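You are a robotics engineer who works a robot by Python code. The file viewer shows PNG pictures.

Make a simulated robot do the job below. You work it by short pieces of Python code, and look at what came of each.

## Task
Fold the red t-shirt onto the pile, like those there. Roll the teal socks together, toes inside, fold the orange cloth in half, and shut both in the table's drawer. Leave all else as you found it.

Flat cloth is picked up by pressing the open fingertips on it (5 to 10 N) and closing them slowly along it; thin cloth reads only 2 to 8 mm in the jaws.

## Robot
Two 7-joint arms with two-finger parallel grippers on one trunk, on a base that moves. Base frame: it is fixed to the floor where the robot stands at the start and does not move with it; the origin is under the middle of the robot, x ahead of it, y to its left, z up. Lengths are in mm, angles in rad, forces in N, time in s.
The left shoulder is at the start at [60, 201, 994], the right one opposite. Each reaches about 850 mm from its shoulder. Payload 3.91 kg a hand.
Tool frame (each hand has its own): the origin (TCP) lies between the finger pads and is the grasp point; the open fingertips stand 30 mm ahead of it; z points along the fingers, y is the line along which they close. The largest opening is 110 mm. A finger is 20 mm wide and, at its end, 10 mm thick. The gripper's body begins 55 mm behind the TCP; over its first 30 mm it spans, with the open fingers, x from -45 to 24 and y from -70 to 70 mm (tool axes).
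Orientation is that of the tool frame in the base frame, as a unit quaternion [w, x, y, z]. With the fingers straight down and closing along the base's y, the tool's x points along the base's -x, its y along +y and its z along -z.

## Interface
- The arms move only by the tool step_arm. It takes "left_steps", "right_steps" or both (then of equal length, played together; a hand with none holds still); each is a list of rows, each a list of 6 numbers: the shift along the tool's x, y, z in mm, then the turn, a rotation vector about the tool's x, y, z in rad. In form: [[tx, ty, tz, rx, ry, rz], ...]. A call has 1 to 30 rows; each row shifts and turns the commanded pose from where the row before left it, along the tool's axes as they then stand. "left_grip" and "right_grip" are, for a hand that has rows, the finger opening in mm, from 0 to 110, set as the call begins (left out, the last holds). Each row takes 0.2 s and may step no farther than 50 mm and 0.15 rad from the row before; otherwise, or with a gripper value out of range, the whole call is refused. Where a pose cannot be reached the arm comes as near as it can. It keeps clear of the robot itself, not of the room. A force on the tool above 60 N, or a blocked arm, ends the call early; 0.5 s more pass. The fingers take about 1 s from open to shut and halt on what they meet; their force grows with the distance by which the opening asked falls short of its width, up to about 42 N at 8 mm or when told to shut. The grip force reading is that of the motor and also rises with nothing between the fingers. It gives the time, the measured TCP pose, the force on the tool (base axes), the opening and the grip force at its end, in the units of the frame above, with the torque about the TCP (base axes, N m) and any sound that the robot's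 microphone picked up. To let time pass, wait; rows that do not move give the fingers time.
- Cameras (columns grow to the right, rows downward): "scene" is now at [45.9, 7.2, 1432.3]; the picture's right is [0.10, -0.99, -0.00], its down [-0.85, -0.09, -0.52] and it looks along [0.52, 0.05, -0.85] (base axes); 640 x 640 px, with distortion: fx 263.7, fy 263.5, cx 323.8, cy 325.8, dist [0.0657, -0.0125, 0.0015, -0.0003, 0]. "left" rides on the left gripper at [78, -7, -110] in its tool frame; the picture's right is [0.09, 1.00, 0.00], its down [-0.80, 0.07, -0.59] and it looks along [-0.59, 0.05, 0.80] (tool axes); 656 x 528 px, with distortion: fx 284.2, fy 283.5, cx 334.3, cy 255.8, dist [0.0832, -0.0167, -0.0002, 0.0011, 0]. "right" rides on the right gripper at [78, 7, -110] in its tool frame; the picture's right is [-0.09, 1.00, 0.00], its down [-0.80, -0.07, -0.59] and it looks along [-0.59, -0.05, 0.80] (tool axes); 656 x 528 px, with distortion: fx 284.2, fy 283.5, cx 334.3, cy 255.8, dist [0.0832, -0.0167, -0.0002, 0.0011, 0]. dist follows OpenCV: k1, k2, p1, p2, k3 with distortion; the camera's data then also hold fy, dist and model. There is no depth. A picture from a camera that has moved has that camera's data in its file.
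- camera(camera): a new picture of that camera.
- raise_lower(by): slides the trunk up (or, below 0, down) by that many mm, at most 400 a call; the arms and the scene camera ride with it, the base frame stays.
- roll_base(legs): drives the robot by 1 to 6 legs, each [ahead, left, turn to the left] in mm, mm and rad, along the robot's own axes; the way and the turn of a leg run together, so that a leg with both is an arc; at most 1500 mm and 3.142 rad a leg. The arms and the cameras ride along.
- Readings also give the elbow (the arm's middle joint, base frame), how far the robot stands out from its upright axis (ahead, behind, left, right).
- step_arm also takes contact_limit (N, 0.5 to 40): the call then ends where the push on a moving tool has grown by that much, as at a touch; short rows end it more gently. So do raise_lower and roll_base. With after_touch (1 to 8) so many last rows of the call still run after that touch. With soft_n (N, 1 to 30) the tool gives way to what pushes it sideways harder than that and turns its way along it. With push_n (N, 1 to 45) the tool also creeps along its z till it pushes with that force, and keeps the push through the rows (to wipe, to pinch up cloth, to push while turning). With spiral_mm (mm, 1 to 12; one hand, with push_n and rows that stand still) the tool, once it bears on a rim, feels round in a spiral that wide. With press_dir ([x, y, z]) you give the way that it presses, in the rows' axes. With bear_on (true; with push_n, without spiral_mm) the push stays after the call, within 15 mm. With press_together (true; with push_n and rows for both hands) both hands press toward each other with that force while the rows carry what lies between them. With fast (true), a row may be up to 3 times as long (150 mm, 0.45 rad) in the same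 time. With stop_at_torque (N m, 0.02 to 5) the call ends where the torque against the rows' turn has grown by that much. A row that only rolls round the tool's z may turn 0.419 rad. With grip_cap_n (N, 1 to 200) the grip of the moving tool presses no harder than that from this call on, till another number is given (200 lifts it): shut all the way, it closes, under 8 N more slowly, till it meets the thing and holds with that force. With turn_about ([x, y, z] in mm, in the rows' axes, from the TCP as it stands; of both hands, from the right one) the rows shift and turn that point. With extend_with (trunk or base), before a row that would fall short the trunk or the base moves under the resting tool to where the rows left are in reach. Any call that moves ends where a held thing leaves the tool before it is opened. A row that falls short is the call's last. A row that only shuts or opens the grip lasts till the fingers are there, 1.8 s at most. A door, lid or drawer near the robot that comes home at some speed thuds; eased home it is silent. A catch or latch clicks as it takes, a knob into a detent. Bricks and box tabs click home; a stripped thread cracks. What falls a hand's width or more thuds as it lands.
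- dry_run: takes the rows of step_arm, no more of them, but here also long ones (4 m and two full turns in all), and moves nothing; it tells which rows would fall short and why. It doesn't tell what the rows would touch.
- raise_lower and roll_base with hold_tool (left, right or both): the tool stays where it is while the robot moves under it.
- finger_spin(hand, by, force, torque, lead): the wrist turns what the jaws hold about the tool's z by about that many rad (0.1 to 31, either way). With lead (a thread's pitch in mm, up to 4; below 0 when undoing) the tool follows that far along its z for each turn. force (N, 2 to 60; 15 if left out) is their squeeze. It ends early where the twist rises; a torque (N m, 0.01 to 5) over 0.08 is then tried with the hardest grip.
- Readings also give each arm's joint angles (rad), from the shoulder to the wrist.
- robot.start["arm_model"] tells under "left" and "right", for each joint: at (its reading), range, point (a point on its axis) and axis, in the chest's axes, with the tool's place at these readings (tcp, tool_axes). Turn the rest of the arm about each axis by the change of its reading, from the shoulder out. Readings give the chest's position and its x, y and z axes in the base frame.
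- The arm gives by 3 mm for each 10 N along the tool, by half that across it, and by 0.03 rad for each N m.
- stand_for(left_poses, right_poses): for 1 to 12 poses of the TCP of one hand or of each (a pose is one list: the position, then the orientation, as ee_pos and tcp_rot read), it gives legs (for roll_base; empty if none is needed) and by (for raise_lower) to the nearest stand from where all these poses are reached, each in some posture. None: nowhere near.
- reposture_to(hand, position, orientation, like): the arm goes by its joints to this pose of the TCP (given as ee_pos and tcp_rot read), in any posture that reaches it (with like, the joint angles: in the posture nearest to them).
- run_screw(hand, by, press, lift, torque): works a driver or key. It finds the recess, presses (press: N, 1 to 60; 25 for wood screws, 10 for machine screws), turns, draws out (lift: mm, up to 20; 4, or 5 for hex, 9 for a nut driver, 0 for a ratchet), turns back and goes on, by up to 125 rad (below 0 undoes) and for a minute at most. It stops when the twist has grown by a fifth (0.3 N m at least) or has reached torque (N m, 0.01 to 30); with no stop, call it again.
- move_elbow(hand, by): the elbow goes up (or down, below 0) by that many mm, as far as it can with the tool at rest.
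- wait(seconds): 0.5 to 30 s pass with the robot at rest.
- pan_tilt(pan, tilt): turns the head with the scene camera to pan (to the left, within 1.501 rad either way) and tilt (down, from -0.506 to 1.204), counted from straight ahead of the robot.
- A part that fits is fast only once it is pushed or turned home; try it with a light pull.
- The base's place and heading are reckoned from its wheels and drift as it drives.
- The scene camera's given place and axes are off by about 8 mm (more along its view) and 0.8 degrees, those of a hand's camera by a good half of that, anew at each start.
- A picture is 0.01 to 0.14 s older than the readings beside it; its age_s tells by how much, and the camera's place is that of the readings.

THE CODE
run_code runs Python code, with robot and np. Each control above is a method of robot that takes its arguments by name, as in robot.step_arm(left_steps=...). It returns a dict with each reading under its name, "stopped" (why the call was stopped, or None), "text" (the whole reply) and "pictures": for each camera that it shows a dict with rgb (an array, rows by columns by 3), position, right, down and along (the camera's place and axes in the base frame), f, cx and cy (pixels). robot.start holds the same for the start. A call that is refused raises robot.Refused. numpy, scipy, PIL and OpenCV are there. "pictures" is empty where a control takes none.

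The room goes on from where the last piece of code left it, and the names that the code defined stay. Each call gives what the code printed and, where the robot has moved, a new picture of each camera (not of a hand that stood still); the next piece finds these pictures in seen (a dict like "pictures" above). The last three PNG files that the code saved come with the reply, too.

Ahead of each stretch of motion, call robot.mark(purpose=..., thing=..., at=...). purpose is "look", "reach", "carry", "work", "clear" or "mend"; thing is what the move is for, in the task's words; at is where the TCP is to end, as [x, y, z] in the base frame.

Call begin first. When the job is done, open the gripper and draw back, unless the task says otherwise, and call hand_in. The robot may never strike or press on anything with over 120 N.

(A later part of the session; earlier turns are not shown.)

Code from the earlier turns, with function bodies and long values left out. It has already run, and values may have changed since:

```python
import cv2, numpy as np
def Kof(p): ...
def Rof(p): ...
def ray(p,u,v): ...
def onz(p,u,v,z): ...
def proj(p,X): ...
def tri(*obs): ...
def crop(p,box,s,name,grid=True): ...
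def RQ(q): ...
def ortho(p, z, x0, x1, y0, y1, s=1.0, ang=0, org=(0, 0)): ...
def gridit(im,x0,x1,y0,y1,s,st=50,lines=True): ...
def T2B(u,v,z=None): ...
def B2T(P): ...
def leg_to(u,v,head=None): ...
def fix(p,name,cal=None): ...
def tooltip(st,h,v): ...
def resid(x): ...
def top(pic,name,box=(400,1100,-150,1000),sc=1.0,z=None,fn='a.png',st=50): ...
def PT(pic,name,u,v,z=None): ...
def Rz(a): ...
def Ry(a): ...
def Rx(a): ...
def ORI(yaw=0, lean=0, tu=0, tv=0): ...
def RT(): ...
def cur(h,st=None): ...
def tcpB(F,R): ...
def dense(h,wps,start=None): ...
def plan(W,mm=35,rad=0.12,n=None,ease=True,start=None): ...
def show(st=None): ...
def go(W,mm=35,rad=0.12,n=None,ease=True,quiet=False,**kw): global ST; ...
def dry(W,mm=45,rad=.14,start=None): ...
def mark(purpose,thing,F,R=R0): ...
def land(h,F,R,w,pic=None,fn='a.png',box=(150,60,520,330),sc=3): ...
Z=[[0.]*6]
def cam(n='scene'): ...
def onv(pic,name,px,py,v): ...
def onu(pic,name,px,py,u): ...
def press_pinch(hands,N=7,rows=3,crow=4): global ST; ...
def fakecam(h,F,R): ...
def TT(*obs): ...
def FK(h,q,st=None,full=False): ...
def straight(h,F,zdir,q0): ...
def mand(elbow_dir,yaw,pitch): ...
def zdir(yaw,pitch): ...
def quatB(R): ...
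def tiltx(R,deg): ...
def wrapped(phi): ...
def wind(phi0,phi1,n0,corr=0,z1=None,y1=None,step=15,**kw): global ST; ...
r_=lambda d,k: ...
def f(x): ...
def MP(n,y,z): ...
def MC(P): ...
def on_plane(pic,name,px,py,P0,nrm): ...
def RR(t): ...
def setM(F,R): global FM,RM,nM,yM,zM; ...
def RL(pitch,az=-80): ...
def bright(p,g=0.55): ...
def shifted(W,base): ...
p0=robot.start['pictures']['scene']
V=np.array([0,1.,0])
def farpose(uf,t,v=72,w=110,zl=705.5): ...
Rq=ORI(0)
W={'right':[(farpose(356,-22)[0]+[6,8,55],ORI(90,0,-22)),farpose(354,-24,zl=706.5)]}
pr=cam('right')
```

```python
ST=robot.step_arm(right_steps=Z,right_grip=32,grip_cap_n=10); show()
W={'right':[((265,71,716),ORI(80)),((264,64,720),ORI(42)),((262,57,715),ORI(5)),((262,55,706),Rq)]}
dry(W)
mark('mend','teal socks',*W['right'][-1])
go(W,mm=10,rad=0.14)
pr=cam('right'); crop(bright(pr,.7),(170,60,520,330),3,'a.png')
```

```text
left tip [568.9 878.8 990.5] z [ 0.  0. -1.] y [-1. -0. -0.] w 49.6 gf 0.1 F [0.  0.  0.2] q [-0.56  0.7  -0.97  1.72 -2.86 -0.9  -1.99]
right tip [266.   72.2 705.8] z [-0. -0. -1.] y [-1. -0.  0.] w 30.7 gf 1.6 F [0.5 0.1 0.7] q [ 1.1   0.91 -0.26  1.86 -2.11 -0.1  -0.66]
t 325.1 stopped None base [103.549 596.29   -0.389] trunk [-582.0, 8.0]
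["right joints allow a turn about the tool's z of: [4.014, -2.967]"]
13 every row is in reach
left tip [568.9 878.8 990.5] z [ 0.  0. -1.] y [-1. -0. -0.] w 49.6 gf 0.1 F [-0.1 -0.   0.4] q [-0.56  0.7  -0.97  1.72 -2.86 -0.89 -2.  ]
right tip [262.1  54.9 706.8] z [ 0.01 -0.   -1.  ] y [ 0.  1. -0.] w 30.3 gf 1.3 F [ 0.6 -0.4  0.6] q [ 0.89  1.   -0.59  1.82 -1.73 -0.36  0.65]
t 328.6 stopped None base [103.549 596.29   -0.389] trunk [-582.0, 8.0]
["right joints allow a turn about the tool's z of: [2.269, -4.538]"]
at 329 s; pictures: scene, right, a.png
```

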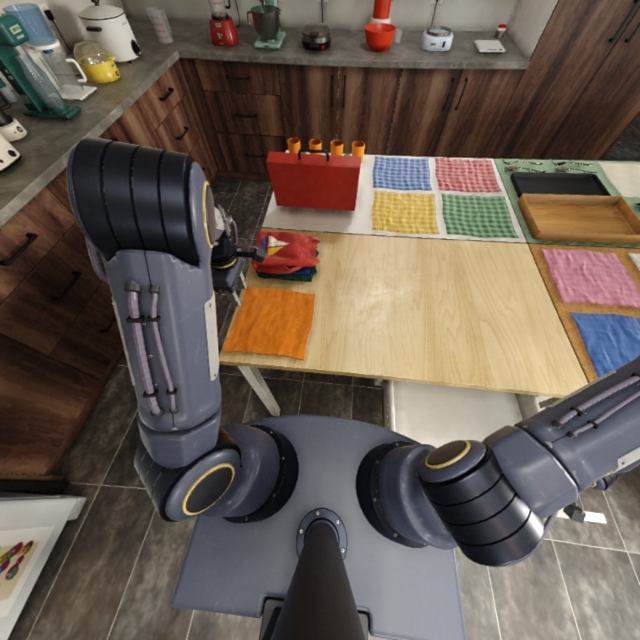

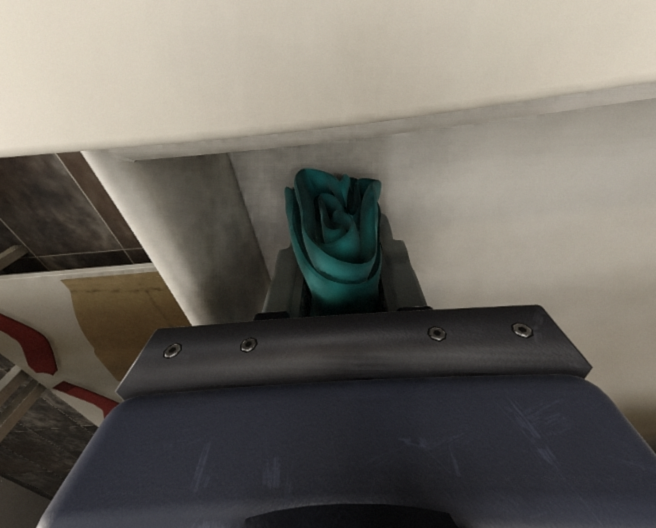

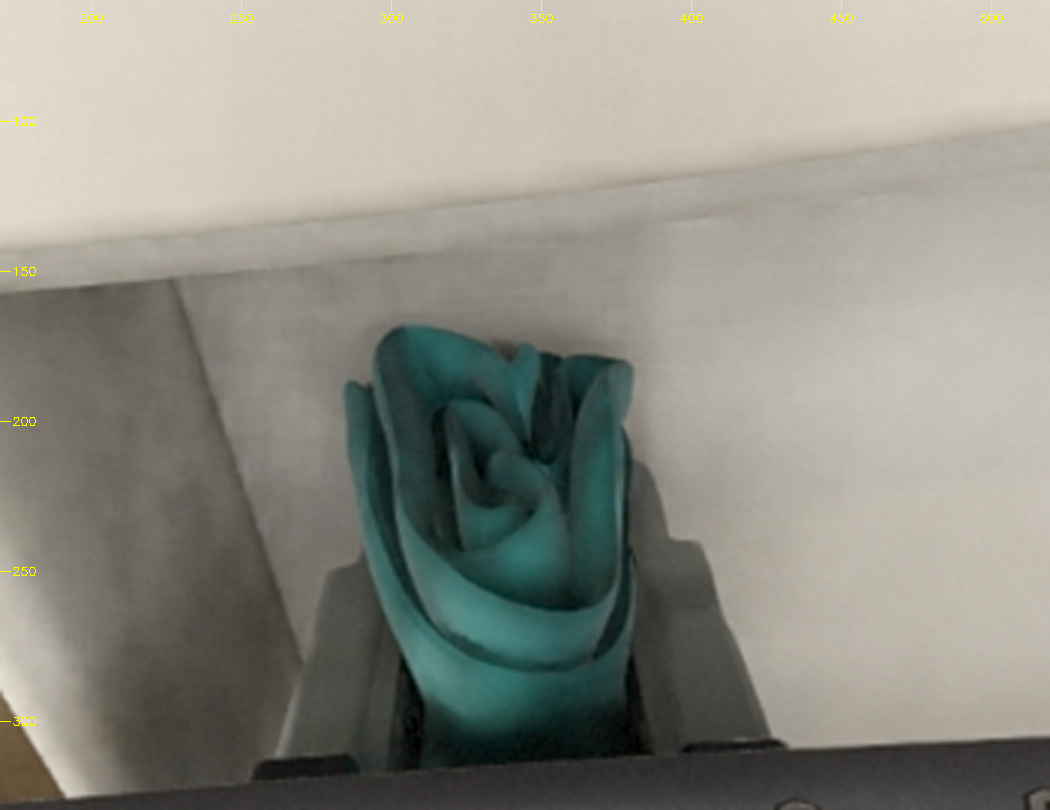

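```python
print([PT(pr,'right',*px,z=703) for px in [(228,153),(250,222),(270,282)]])
print('wall top inner',[PT(pr,'right',*px,z=763) for px in [(110,165),(160,260),(195,322)]])
```

```text
[array([215. ,   3.5, 703. ]), array([253.9,   3.3, 703. ]), array([300.8,   4.1, 703. ])]
wall top inner [array([199.6,  -7.4, 763. ]), array([234.2,  -9.6, 763. ]), array([268.7, -10.1, 763. ])]
at 329 s; pictures: none, as the robot has not moved
```

```python
mark('clear','teal socks',(270,66,800),Rq)
go({'right':[((262,58.5,706.5),Rq)]},n=1,quiet=True,right_grip=45)
ST=robot.step_arm(right_steps=Z,right_grip=75); show()
pr=cam('right'); crop(bright(pr,.7),(170,60,520,330),3,'a.png')
go({'right':[((262,59,735),Rq),((266,64,790),Rq),((290,100,850),ORI(15))]},mm=18,rad=0.12)
pr=cam('right'); crop(bright(pr,.8),(130,0,480,270),3,'b.png')
```

```text
left tip [568.9 878.9 990.5] z [ 0.  0. -1.] y [-1. -0. -0.] w 49.6 gf 0.2 F [0.  0.2 0.4] q [-0.56  0.7  -0.97  1.72 -2.86 -0.89 -2.  ]
right tip [261.7  58.6 705.4] z [-0. -0. -1.] y [-0.  1. -0.] w 75.5 gf 0.1 F [ 0.3  0.  -0.4] q [ 0.88  1.   -0.59  1.82 -1.73 -0.35  0.65]
t 334.7 stopped None base [103.549 596.29   -0.389] trunk [-582.0, 8.0]
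["right joints allow a turn about the tool's z of: [2.269, -4.538]"]
left tip [568.9 879.2 990.4] z [ 0.  0. -1.] y [-1. -0. -0.] w 49.6 gf 0.0 F [0.  0.  0.4] q [-0.56  0.7  -0.97  1.72 -2.86 -0.89 -1.99]
right tip [290.7  99.8 850.5] z [-0.  0. -1.] y [-0.26  0.97  0.  ] w 75.5 gf 0.0 F [ 0.3 -0.1 -0.6] q [ 0.42  0.63 -0.95  2.1  -2.19 -0.46  0.88]
t 337.5 stopped None base [103.549 596.29   -0.389] trunk [-582.0, 8.0]
["right joints allow a turn about the tool's z of: [2.443, -4.363]"]
at 337 s; pictures: scene, right, a.png, b.png
```

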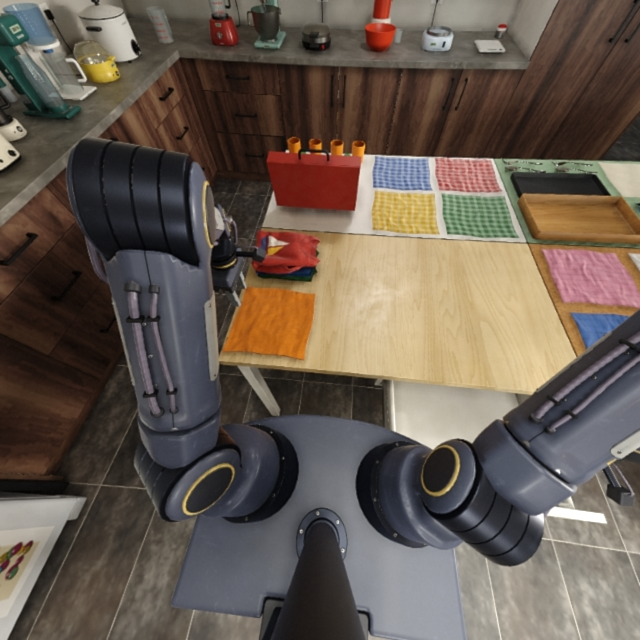

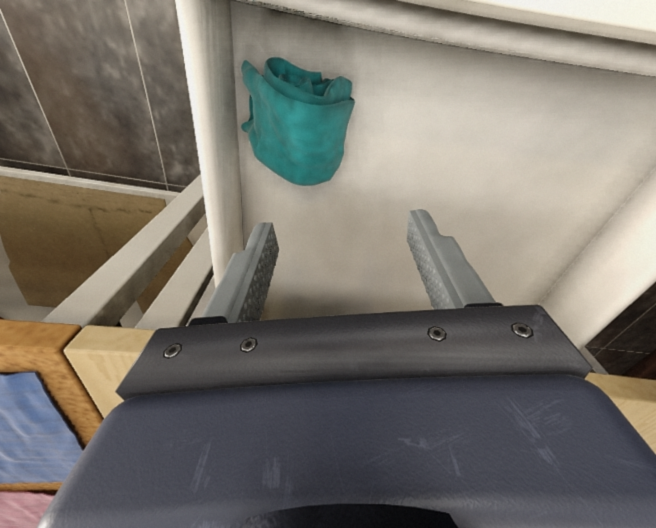

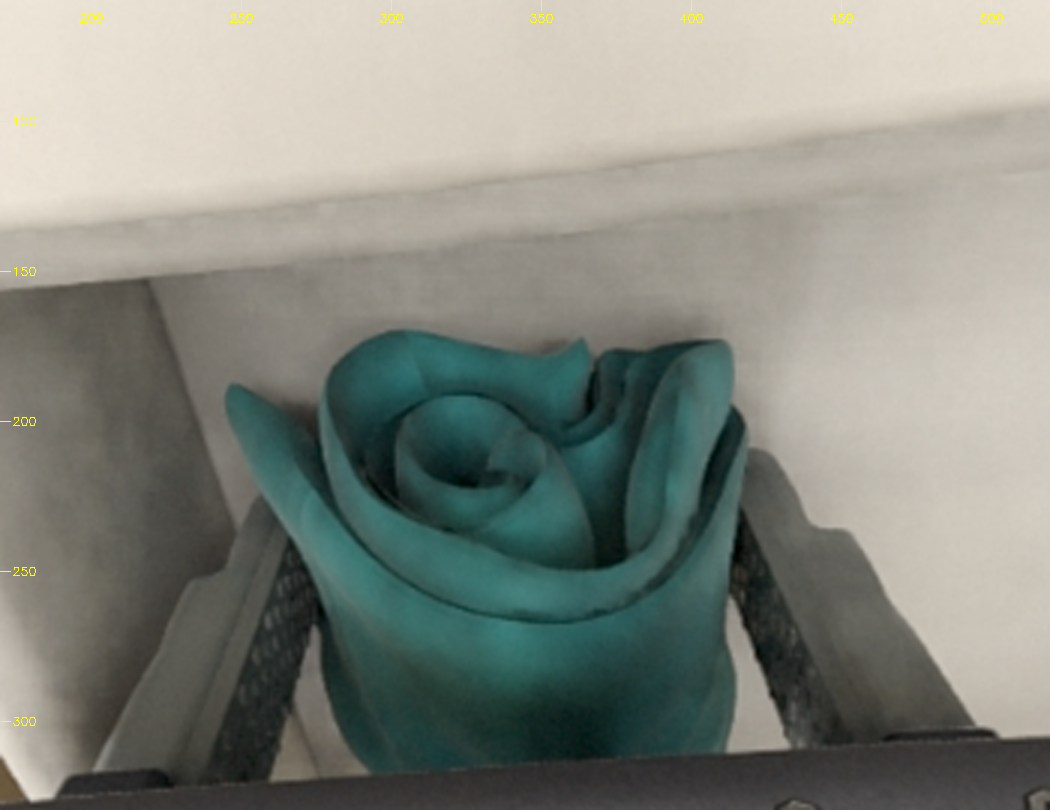

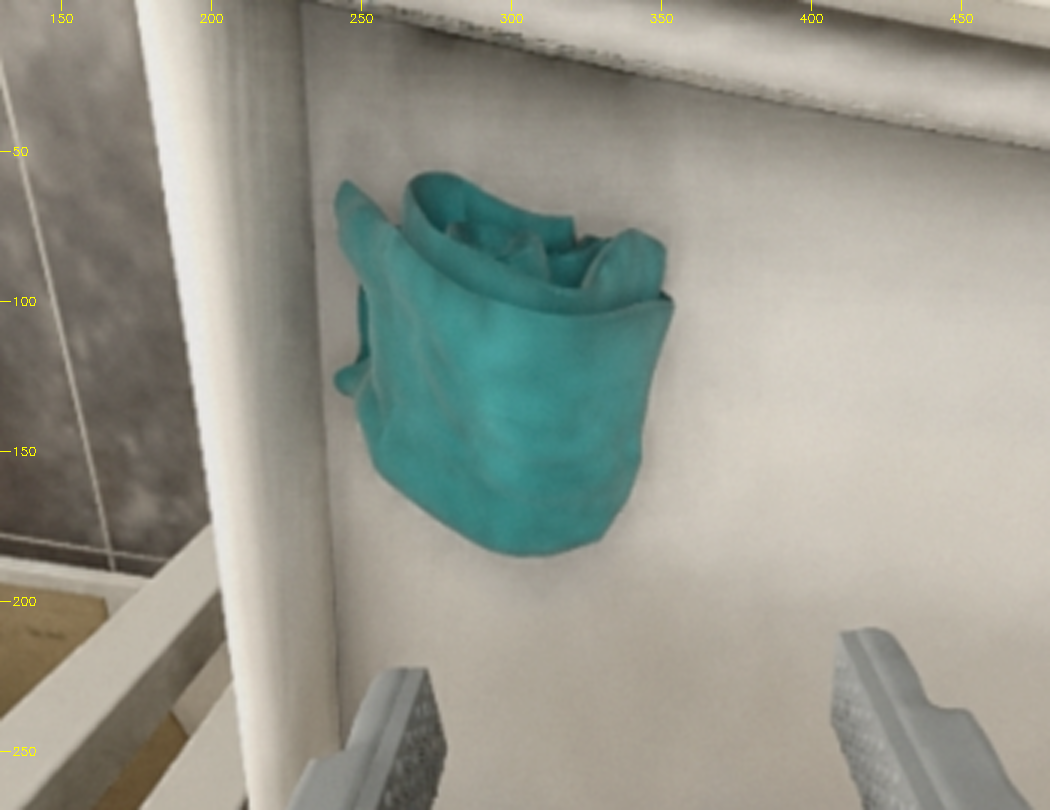

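```python
roll_in=pr
top(pr,'right',(180,380,-30,170),4,z=722,fn='a.png',st=20)
psn=cam('scene')
top(p0,'scene',(-700,600,-700,1100),0.5,z=0,fn='b.png',st=100)
bu,bv=B2T(ST['robot x, y, heading'])[:2]
S2=(-150,262); d2=np.array([bu-S2[0],bv-S2[1],0])
R9=ORI(90)
Wp={'right':[((400,330,930),ORI(55)),((570,640,930),ORI(85)),((589,721,880),R9),((589,721,842),R9)],'left':[((572,885,985),R9),((585,900,940),R9),((592,904,880),R9),((592,904,842),R9)]}
dry(Wp)
def both(u,vc,z,t): R=ORI(90,0,t); return (np.array([u,vc-91.5,z],float),R),(np.array([u,vc+91.5,z],float),R)
def WW(lst,off=0): 
    P=[both(*a) for a in lst]; return {'right':[(p[0][0]+off,p[0][1]) for p in P],'left':[(p[1][0]+off,p[1][1]) for p in P]}
lay=WW([(415,262,960,0),(412,262,800,12),(365,262,755,22),(305,262,712,28)],d2)
dry({h:Wp[h]+[(Wp[h][-1][0]+[0,0,115],R9)]+lay[h] for h in Wp})
```

```text
19 every row is in reach
Traceback (most recent call last):
  File "code142", line 15, in <module>
    dry({h:Wp[h]+[(Wp[h][-1][0]+[0,0,115],R9)]+lay[h] for h in Wp})
                   ~~~~~~~~~~~~^~~~~~~~~~
TypeError: can only concatenate tuple (not "list") to tuple
at 337 s; pictures: scene, a.png, b.png
```

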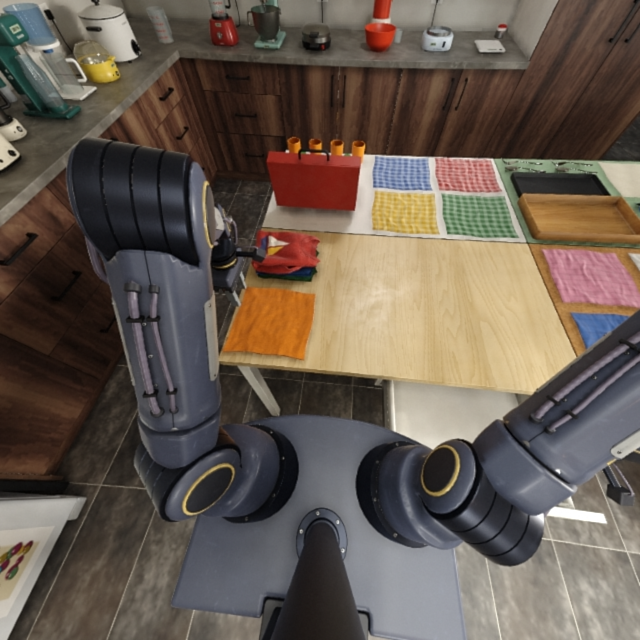

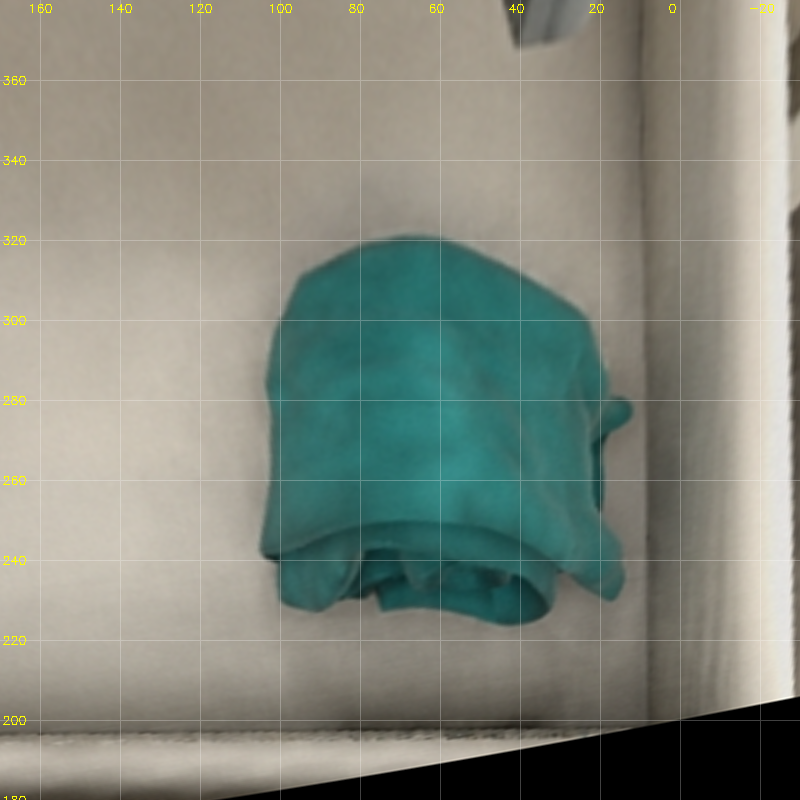

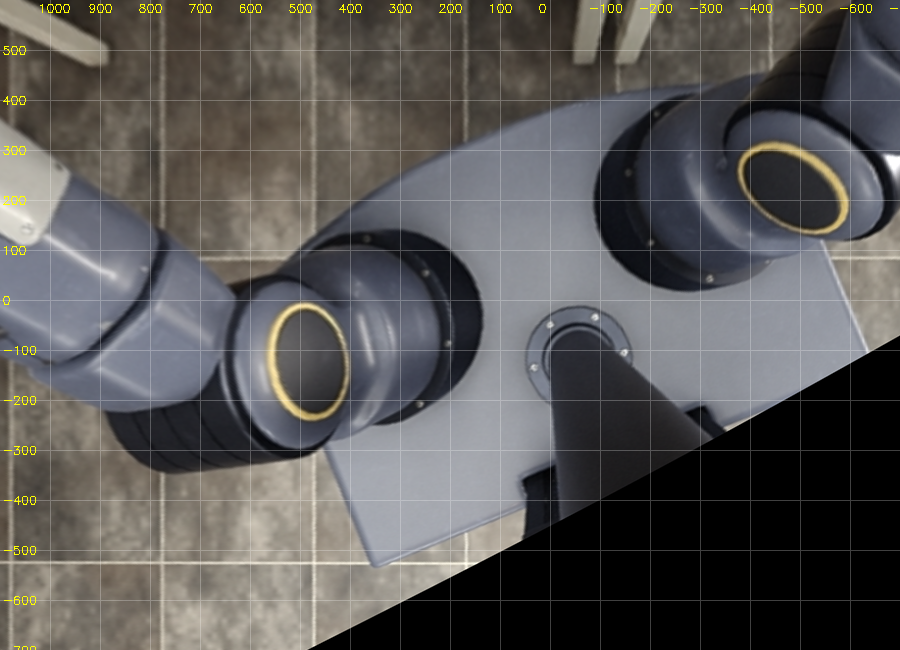

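```python
dry({h:Wp[h]+[(np.array(Wp[h][-1][0])+[0,0,115],R9)]+lay[h] for h in Wp})
dry({h:[(np.array(Wp[h][-1][0])+[0,0,115],R9)]+lay[h][:1] for h in Wp})
```

```text
33 every row is in reach
24 every row is in reach
at 337 s; pictures: scene
```

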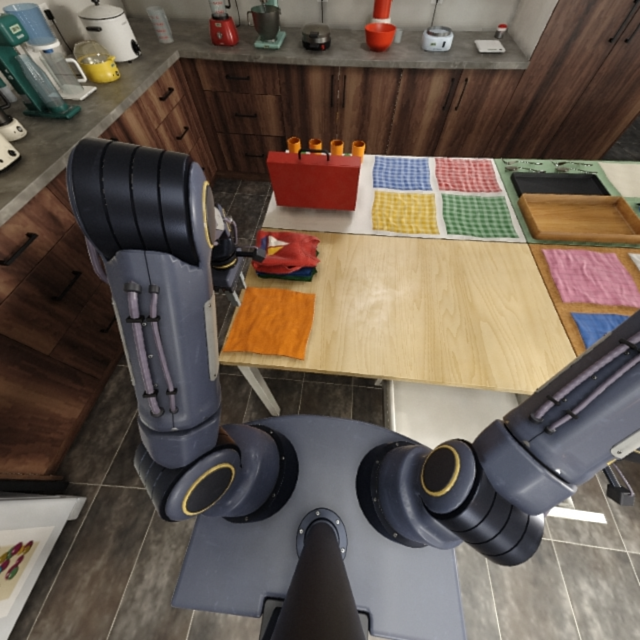

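```python
W={'right':[((400,320,930),ORI(55)),((565,620,940),ORI(85)),((589,721,915),R9)],'left':[((572,884,982),R9),((585,898,950),R9),((592,904,915),R9)]}
mark('reach','orange cloth',(589,721,842),R9)
go(W,mm=42,rad=0.14,left_grip=56,right_grip=56,grip_cap_n=200)
pr=cam('right'); pl_=cam('left')
top(pr,'right',(430,760,660,970),3,z=841,fn='a.png',st=20)
top(pl_,'left',(430,760,660,970),3,z=841,fn='b.png',st=20)
```

```text
left tip [591.6 905.1 915.7] z [-0. -0. -1.] y [-1. -0.  0.] w 55.5 gf 0.1 F [0.1 0.4 0.4] q [-0.46  0.99 -1.07  1.65 -2.48 -0.86 -2.31]
right tip [587.6 720.9 916.2] z [ 0. -0. -1.] y [-1. -0. -0.] w 55.5 gf 0.0 F [ 0.1 -0.1 -0.2] q [-1.07  1.37 -0.86  1.22 -2.47 -1.07  1.85]
t 342.4 stopped None base [103.549 596.29   -0.389] trunk [-582.0, 8.0]
["left joints allow a turn about the tool's z of: [0.873, 0.0]", "right joints allow a turn about the tool's z of: [0.0, -5.061]"]
at 342 s; pictures: scene, right, left, a.png, b.png
```

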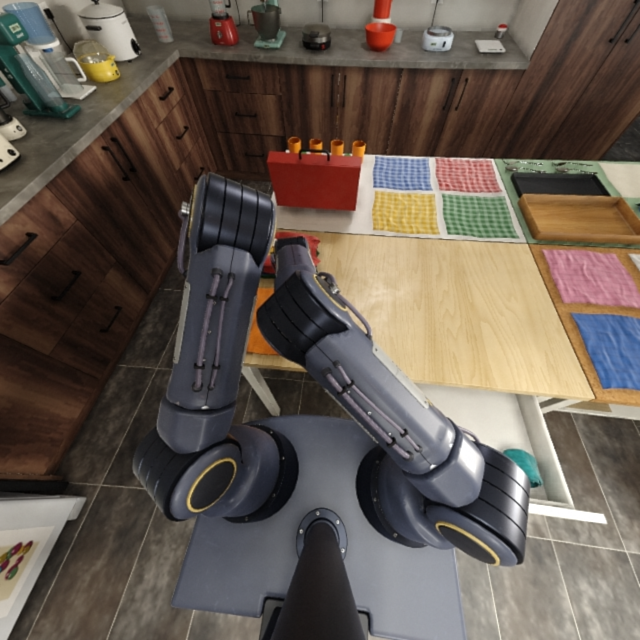

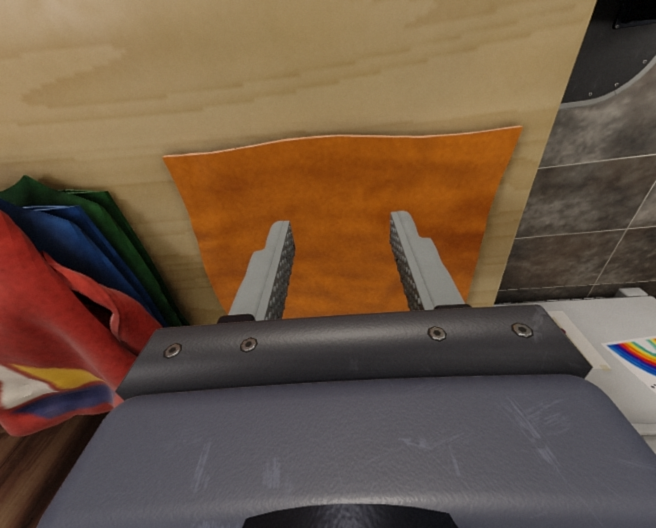

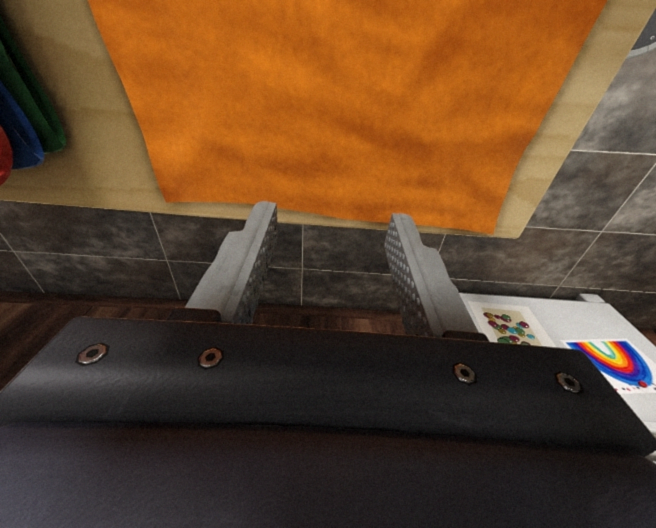

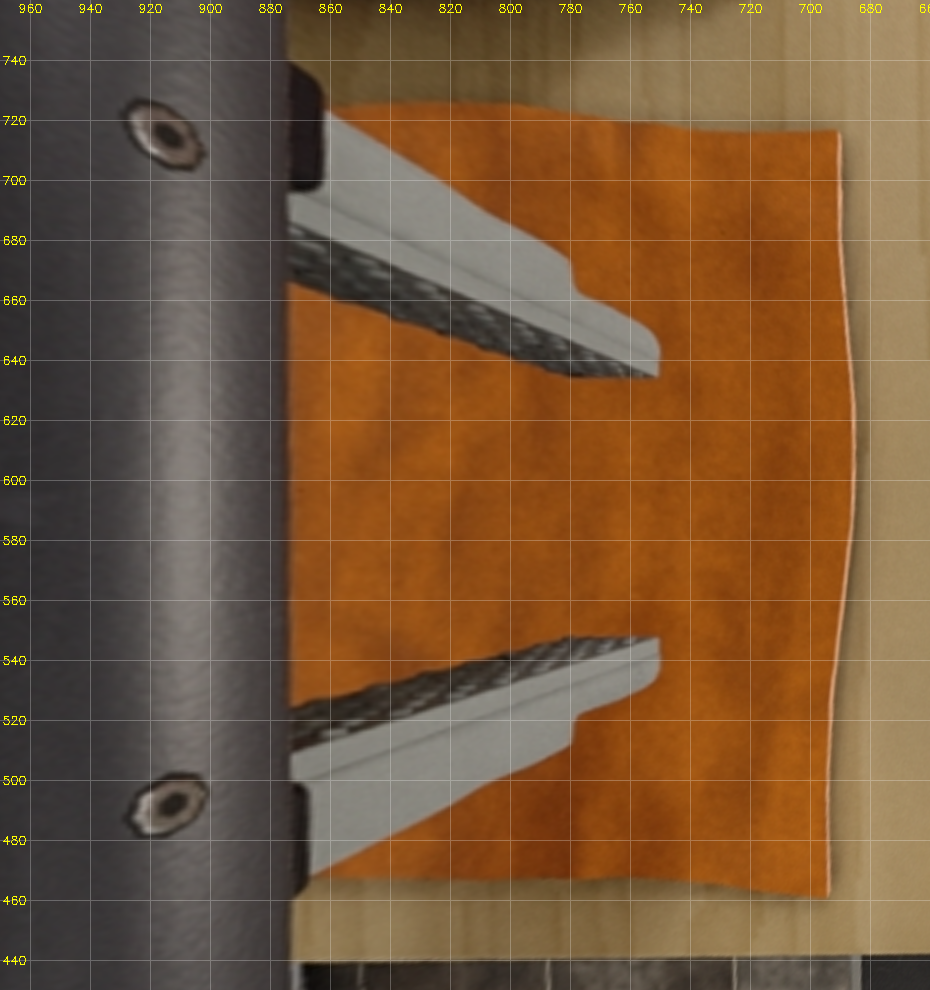

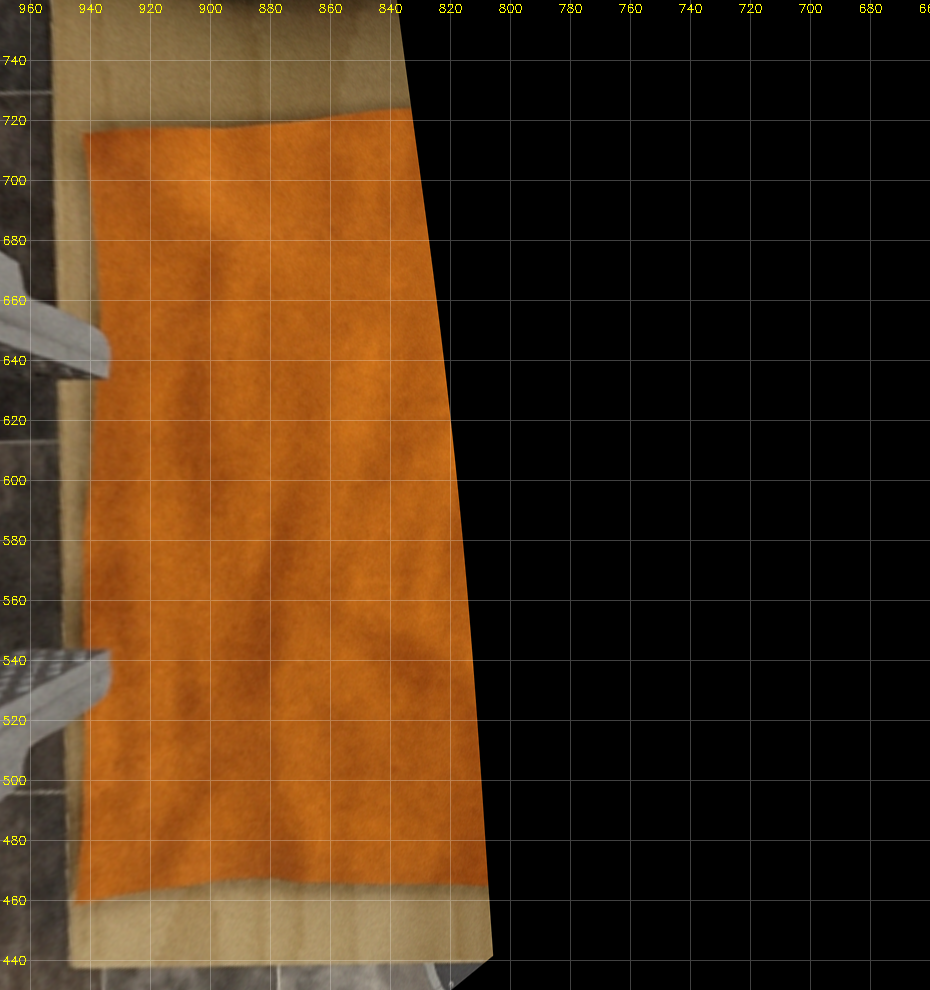

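```python
W={'right':[((590,717,843.5),R9)],'left':[((590,908,843.5),R9)]}
mark('reach','orange cloth',(590,717,842),R9)
go(W,mm=20)
mark('work','orange cloth',(590,717,842),R9)
press_pinch(['left','right'],N=7,rows=3,crow=5)
pr=cam('right'); pl_=cam('left')
```

```text
left tip [590.3 907.6 844.2] z [-0. -0. -1.] y [-1. -0.  0.] w 55.5 gf 0.1 F [ 0.1 -0.2  2.1] q [-0.33  1.1  -0.94  1.63 -2.39 -0.71 -2.37]
right tip [590.7 717.1 844.5] z [ 0.  0. -1.] y [-1. -0. -0.] w 55.5 gf 0.1 F [ 0.8 -0.5  2.2] q [-1.01  1.5  -0.82  1.2  -2.41 -0.95  1.81]
t 343.8 stopped None base [103.549 596.29   -0.389] trunk [-582.0, 8.0]
["left joints allow a turn about the tool's z of: [0.873, 0.0]", "right joints allow a turn about the tool's z of: [0.0, -5.061]"]
left tip [590.4 907.6 843.3] z [ 0.  0. -1.] y [-1. -0.  0.] w 55.5 gf 0.0 F [ 0.2 -0.9  6.1] q [-0.32  1.1  -0.94  1.63 -2.39 -0.71 -2.37]
right tip [590.8 716.9 843.8] z [ 0. -0. -1.] y [-1. -0. -0.] w 55.5 gf 0.1 F [-0.4 -0.5  6.3] q [-1.01  1.5  -0.82  1.2  -2.41 -0.96  1.81]
t 344.6 stopped None base [103.549 596.29   -0.389] trunk [-582.0, 8.0]
["left joints allow a turn about the tool's z of: [0.873, 0.0]", "right joints allow a turn about the tool's z of: [0.175, -5.061]"]
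left tip [591.  907.6 843.2] z [ 0.01 -0.   -1.  ] y [-1.    0.   -0.01] w 6.3 gf 7.0 F [0.9 0.5 7.8] q [-0.32  1.1  -0.94  1.64 -2.39 -0.7  -2.38]
right tip [591.1 717.8 843.9] z [ 0.  0. -1.] y [-1. -0. -0.] w 12.6 gf 6.6 F [-0.   0.9  8.4] q [-1.01  1.5  -0.83  1.19 -2.4  -0.96  1.81]
t 350.0 stopped None base [103.549 596.29   -0.389] trunk [-582.0, 8.0]
["left joints allow a turn about the tool's z of: [0.873, 0.0]", "right joints allow a turn about the tool's z of: [0.175, -5.061]"]
at 350 s; pictures: scene, right, left
```

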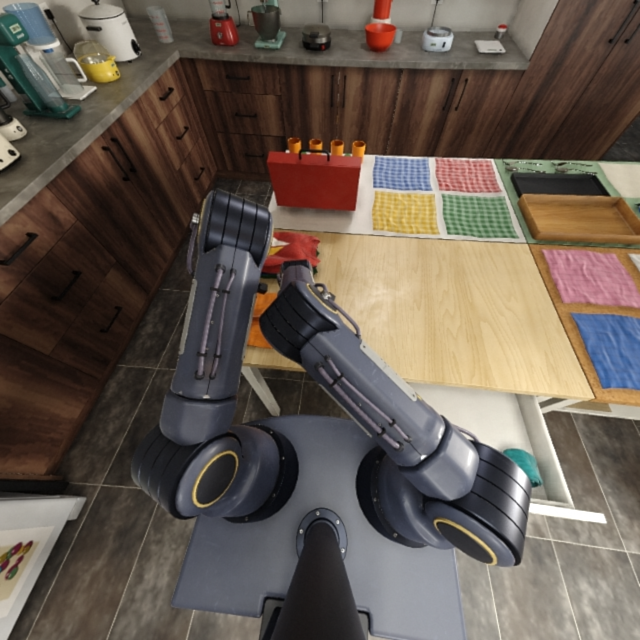

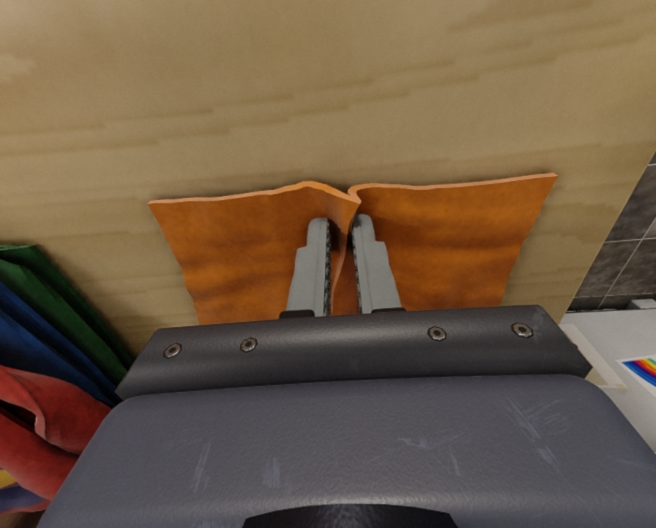

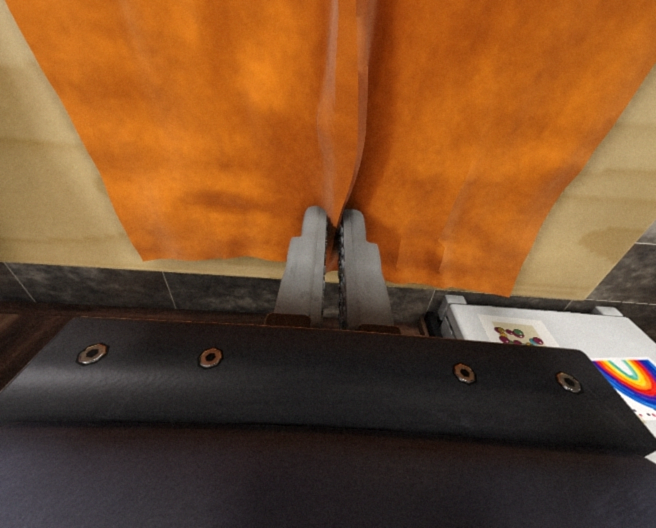

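```python
print('R far,near corners',PT(pr,'right',148,203,z=842),PT(pr,'right',557,174,z=842))
print('L far,near corners',PT(pl_,'left',143,260,z=842),PT(pl_,'left',510,296,z=842))
crop(pr,(270,160,420,330),6,'a.png'); crop(pl_,(260,120,420,330),5,'b.png')
```

```text
R far,near corners [693.  691.5 842. ] [482.7 695.3 842. ]
L far,near corners [693.  942.6 842. ] [481.9 946.9 842. ]
at 350 s; pictures: a.png, b.png
```

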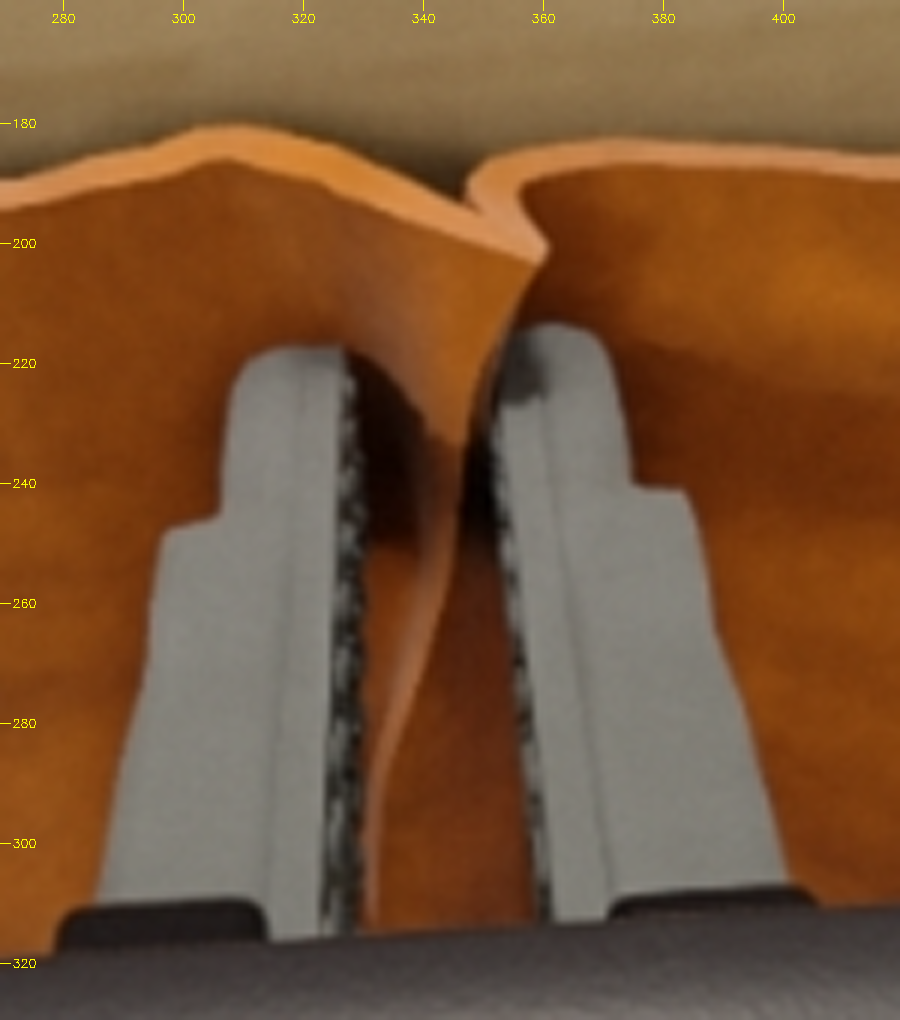

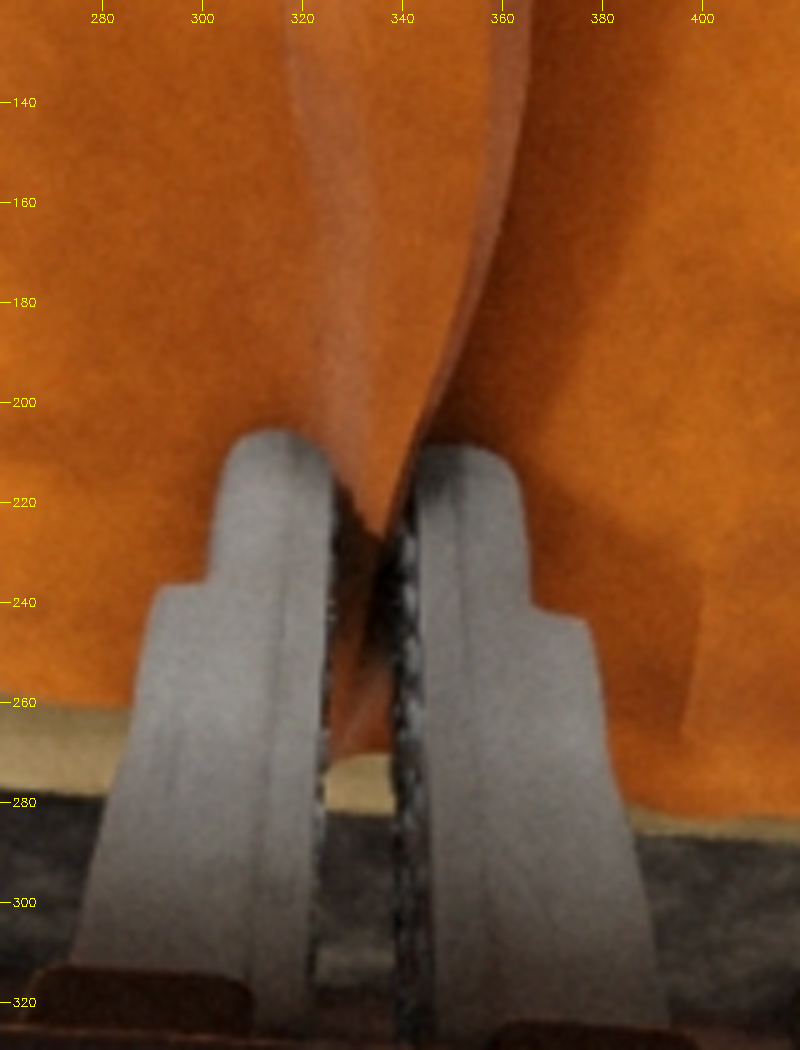

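```python
ST=robot.step_arm(left_steps=Z*2,right_steps=Z*2,left_grip=0,right_grip=0,grip_cap_n=25); show()
if min(ST['left_width'],ST['right_width'])>1.5:
    W={'right':[((590,717,900),R9),((590,717,965),R9)],'left':[((590,908,900),R9),((590,908,965),R9)]}
    mark('work','orange cloth',(590,717,965),R9)
    go(W,mm=17)
    pr=cam('right'); pl_=cam('left'); psn=cam('scene')
```

```text
left tip [591.1 907.4 843.4] z [ 0. -0. -1.] y [-1. -0. -0.] w 4.4 gf 26.0 F [-0.4 -0.9  6.2] q [-0.32  1.1  -0.94  1.63 -2.39 -0.71 -2.37]
right tip [590.8 718.2 844. ] z [ 0.01  0.01 -1.  ] y [-1.   -0.   -0.01] w 5.2 gf 22.3 F [0.6 1.4 8.1] q [-1.01  1.5  -0.82  1.21 -2.4  -0.94  1.8 ]
t 351.3 stopped None base [103.549 596.29   -0.389] trunk [-582.0, 8.0]
["left joints allow a turn about the tool's z of: [0.873, 0.0]", "right joints allow a turn about the tool's z of: [0.175, -5.061]"]
left tip [589.  907.6 962.7] z [-0.  0. -1.] y [-1. -0.  0.] w 4.4 gf 26.0 F [-0.1 -0.3  0.3] q [-0.52  0.9  -1.14  1.64 -2.56 -0.95 -2.26]
right tip [590.8 716.5 961.6] z [-0.01 -0.01 -1.  ] y [-1.   -0.    0.01] w 4.8 gf 24.1 F [ 0.1  0.4 -0.6] q [-1.09  1.32 -0.93  1.19 -2.47 -1.18  1.84]
t 353.7 stopped None base [103.549 596.29   -0.389] trunk [-582.0, 8.0]
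["left joints allow a turn about the tool's z of: [0.873, -0.175]", "right joints allow a turn about the tool's z of: [0.175, -5.061]"]
at 355 s; pictures: scene, right, left
```

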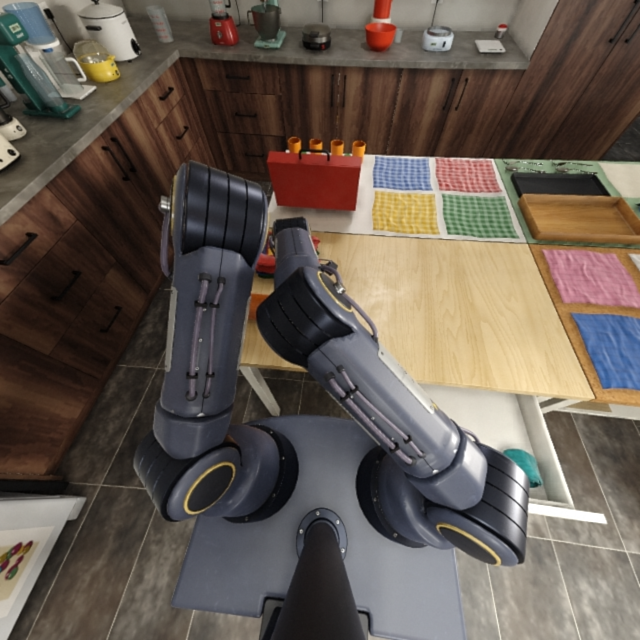

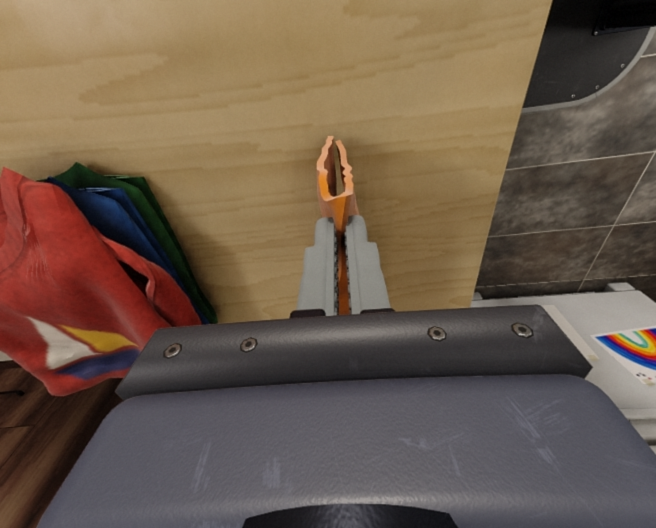

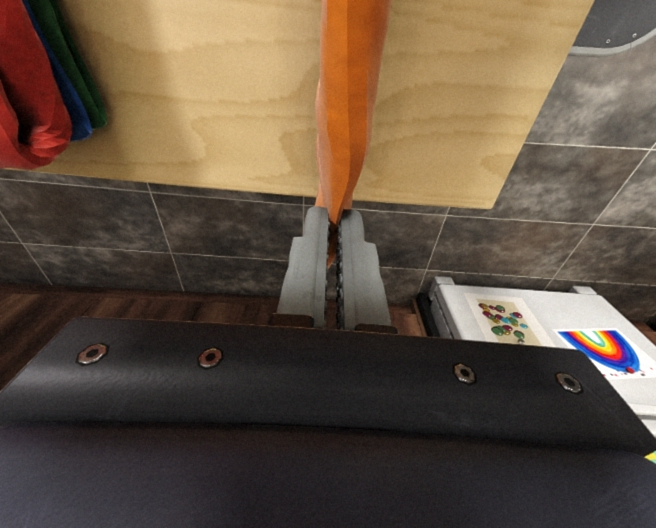

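```python
HS=95.5
def both(u,vc,z,t): R=ORI(90,0,t); return (np.array([u,vc-HS,z],float),R),(np.array([u,vc+HS,z],float),R)
W=WW([(410,260,972,0)],d2)
lay=WW([(412,260,815,10),(365,260,765,22),(305,260,712,28)],d2)
dry({h:W[h]+lay[h] for h in W})
mark('carry','orange cloth',(305,165,712),ORI(90,0,28))
go(W,mm=30)
if not ST['stopped']:
    ST=robot.roll_base(legs=[leg_to(*S2)]); show()
    pr=cam('right'); pl_=cam('left'); psn=cam('scene')
```

```text
14 every row is in reach
left tip [663.2 690.2 971.8] z [-0.  0. -1.] y [-1. -0.  0.] w 4.4 gf 26.0 F [ 0.1 -0.4  0.2] q [-0.71  1.07 -0.86  1.31 -2.7  -1.07 -1.64]
right tip [660.7 498.4 971.5] z [-0. -0. -1.] y [-1.    0.01  0.  ] w 4.8 gf 24.2 F [ 0.   0.2 -0.3] q [-0.78  1.15 -1.06  1.34 -2.5  -1.12  1.39]
t 358.3 stopped None base [103.549 596.29   -0.389] trunk [-582.0, 8.0]
["left joints allow a turn about the tool's z of: [1.396, 0.0]", "right joints allow a turn about the tool's z of: [0.0, -4.538]"]
left tip [414.1 360.6 971.6] z [ 0.  0. -1.] y [-1.  0. -0.] w 4.4 gf 25.2 F [-0.1 -0.4  0. ] q [-0.7   1.05 -0.82  1.32 -2.75 -1.06 -1.61]
right tip [411.8 169.  971.5] z [ 0. -0. -1.] y [-1.    0.01 -0.  ] w 4.8 gf 23.7 F [ 0.1  0.3 -0.4] q [-0.78  1.15 -1.06  1.34 -2.5  -1.12  1.39]
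t 362.0 stopped None base [-146.216  267.317   -0.389] trunk [-582.0, 8.0]
at 364 s; pictures: scene, right, left
```

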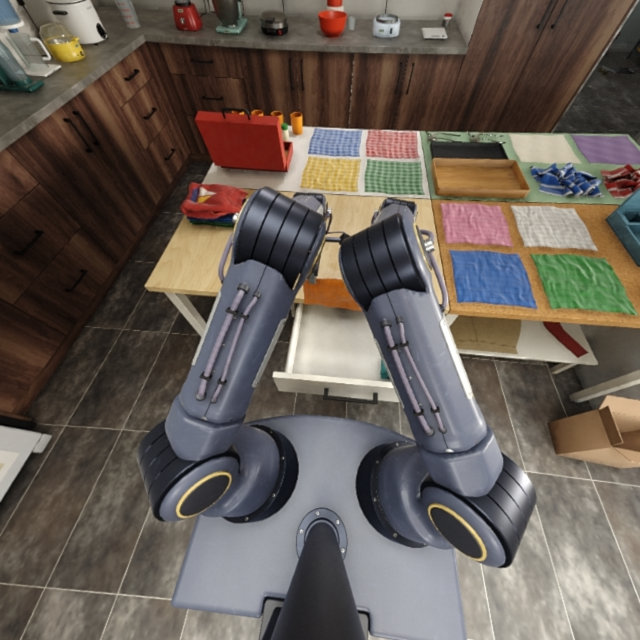

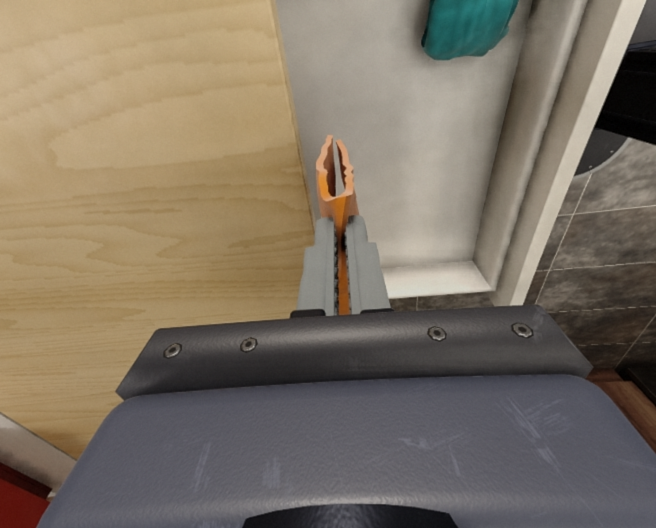

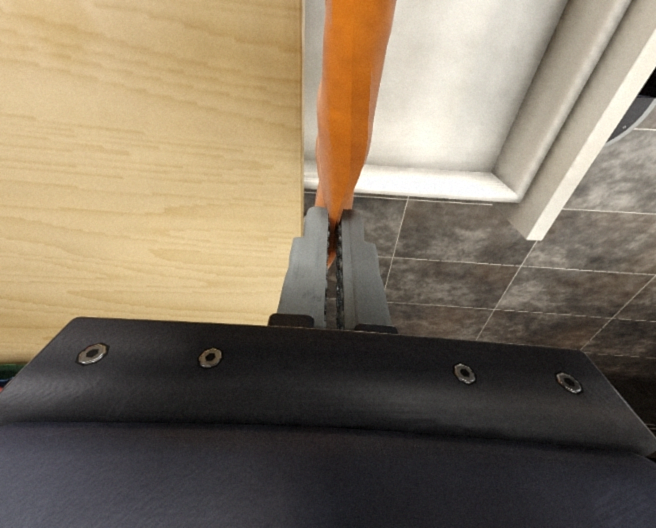

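```python
print('edge R',[PT(pr,'right',*px,z=840) for px in [(271,10),(293,120),(309,220)]])
print('edge L',[PT(pl_,'left',*px,z=840) for px in [(301,10),(302,120),(303,210)]])
print('seam L',[PT(pl_,'left',*px,z=703) for px in [(380,166),(492,173)]],'R',[PT(pr,'right',*px,z=703) for px in [(400,265),(474,262),(505,110)]])
print('panel',[PT(pl_,'left',*px,z=803) for px in [(526,238),(541,240)]],[PT(pr,'right',*px,z=803) for px in [(590,100),(607,100)]])
print('roll',[PT(pr,'right',*px,z=720) for px in [(424,48),(482,57),(510,28)]])
print('cloth end',on_plane(pr,'right',331,136,np.array([0,169-26,0.]),V))
top(psn,'scene',(80,520,-80,500),2,z=803,fn='a.png',st=50)
```

```text
edge R [array([450.8,  62.3, 840. ]), array([448.9, 131.7, 840. ]), array([450.5, 230.2, 840. ])]
edge L [array([445.8, 277.1, 840. ]), array([443.4, 342.3, 840. ]), array([440.1, 424.1, 840. ])]
seam L [array([346.4, 418.1, 703. ]), array([191.6, 414.4, 703. ])] R [array([321.8, 413.3, 703. ]), array([193.1, 419.1, 703. ]), array([202.3, 175.8, 703. ])]
panel [array([177.1, 455.3, 803. ]), array([159. , 456.3, 803. ])] [array([179.8, 154.8, 803. ]), array([165.1, 156.8, 803. ])]
roll [array([312.4, 100. , 720. ]), array([249.3, 115.8, 720. ]), array([226.7,  95. , 720. ])]
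cloth end [416.733 143.    859.664]
at 364 s; pictures: a.png
```

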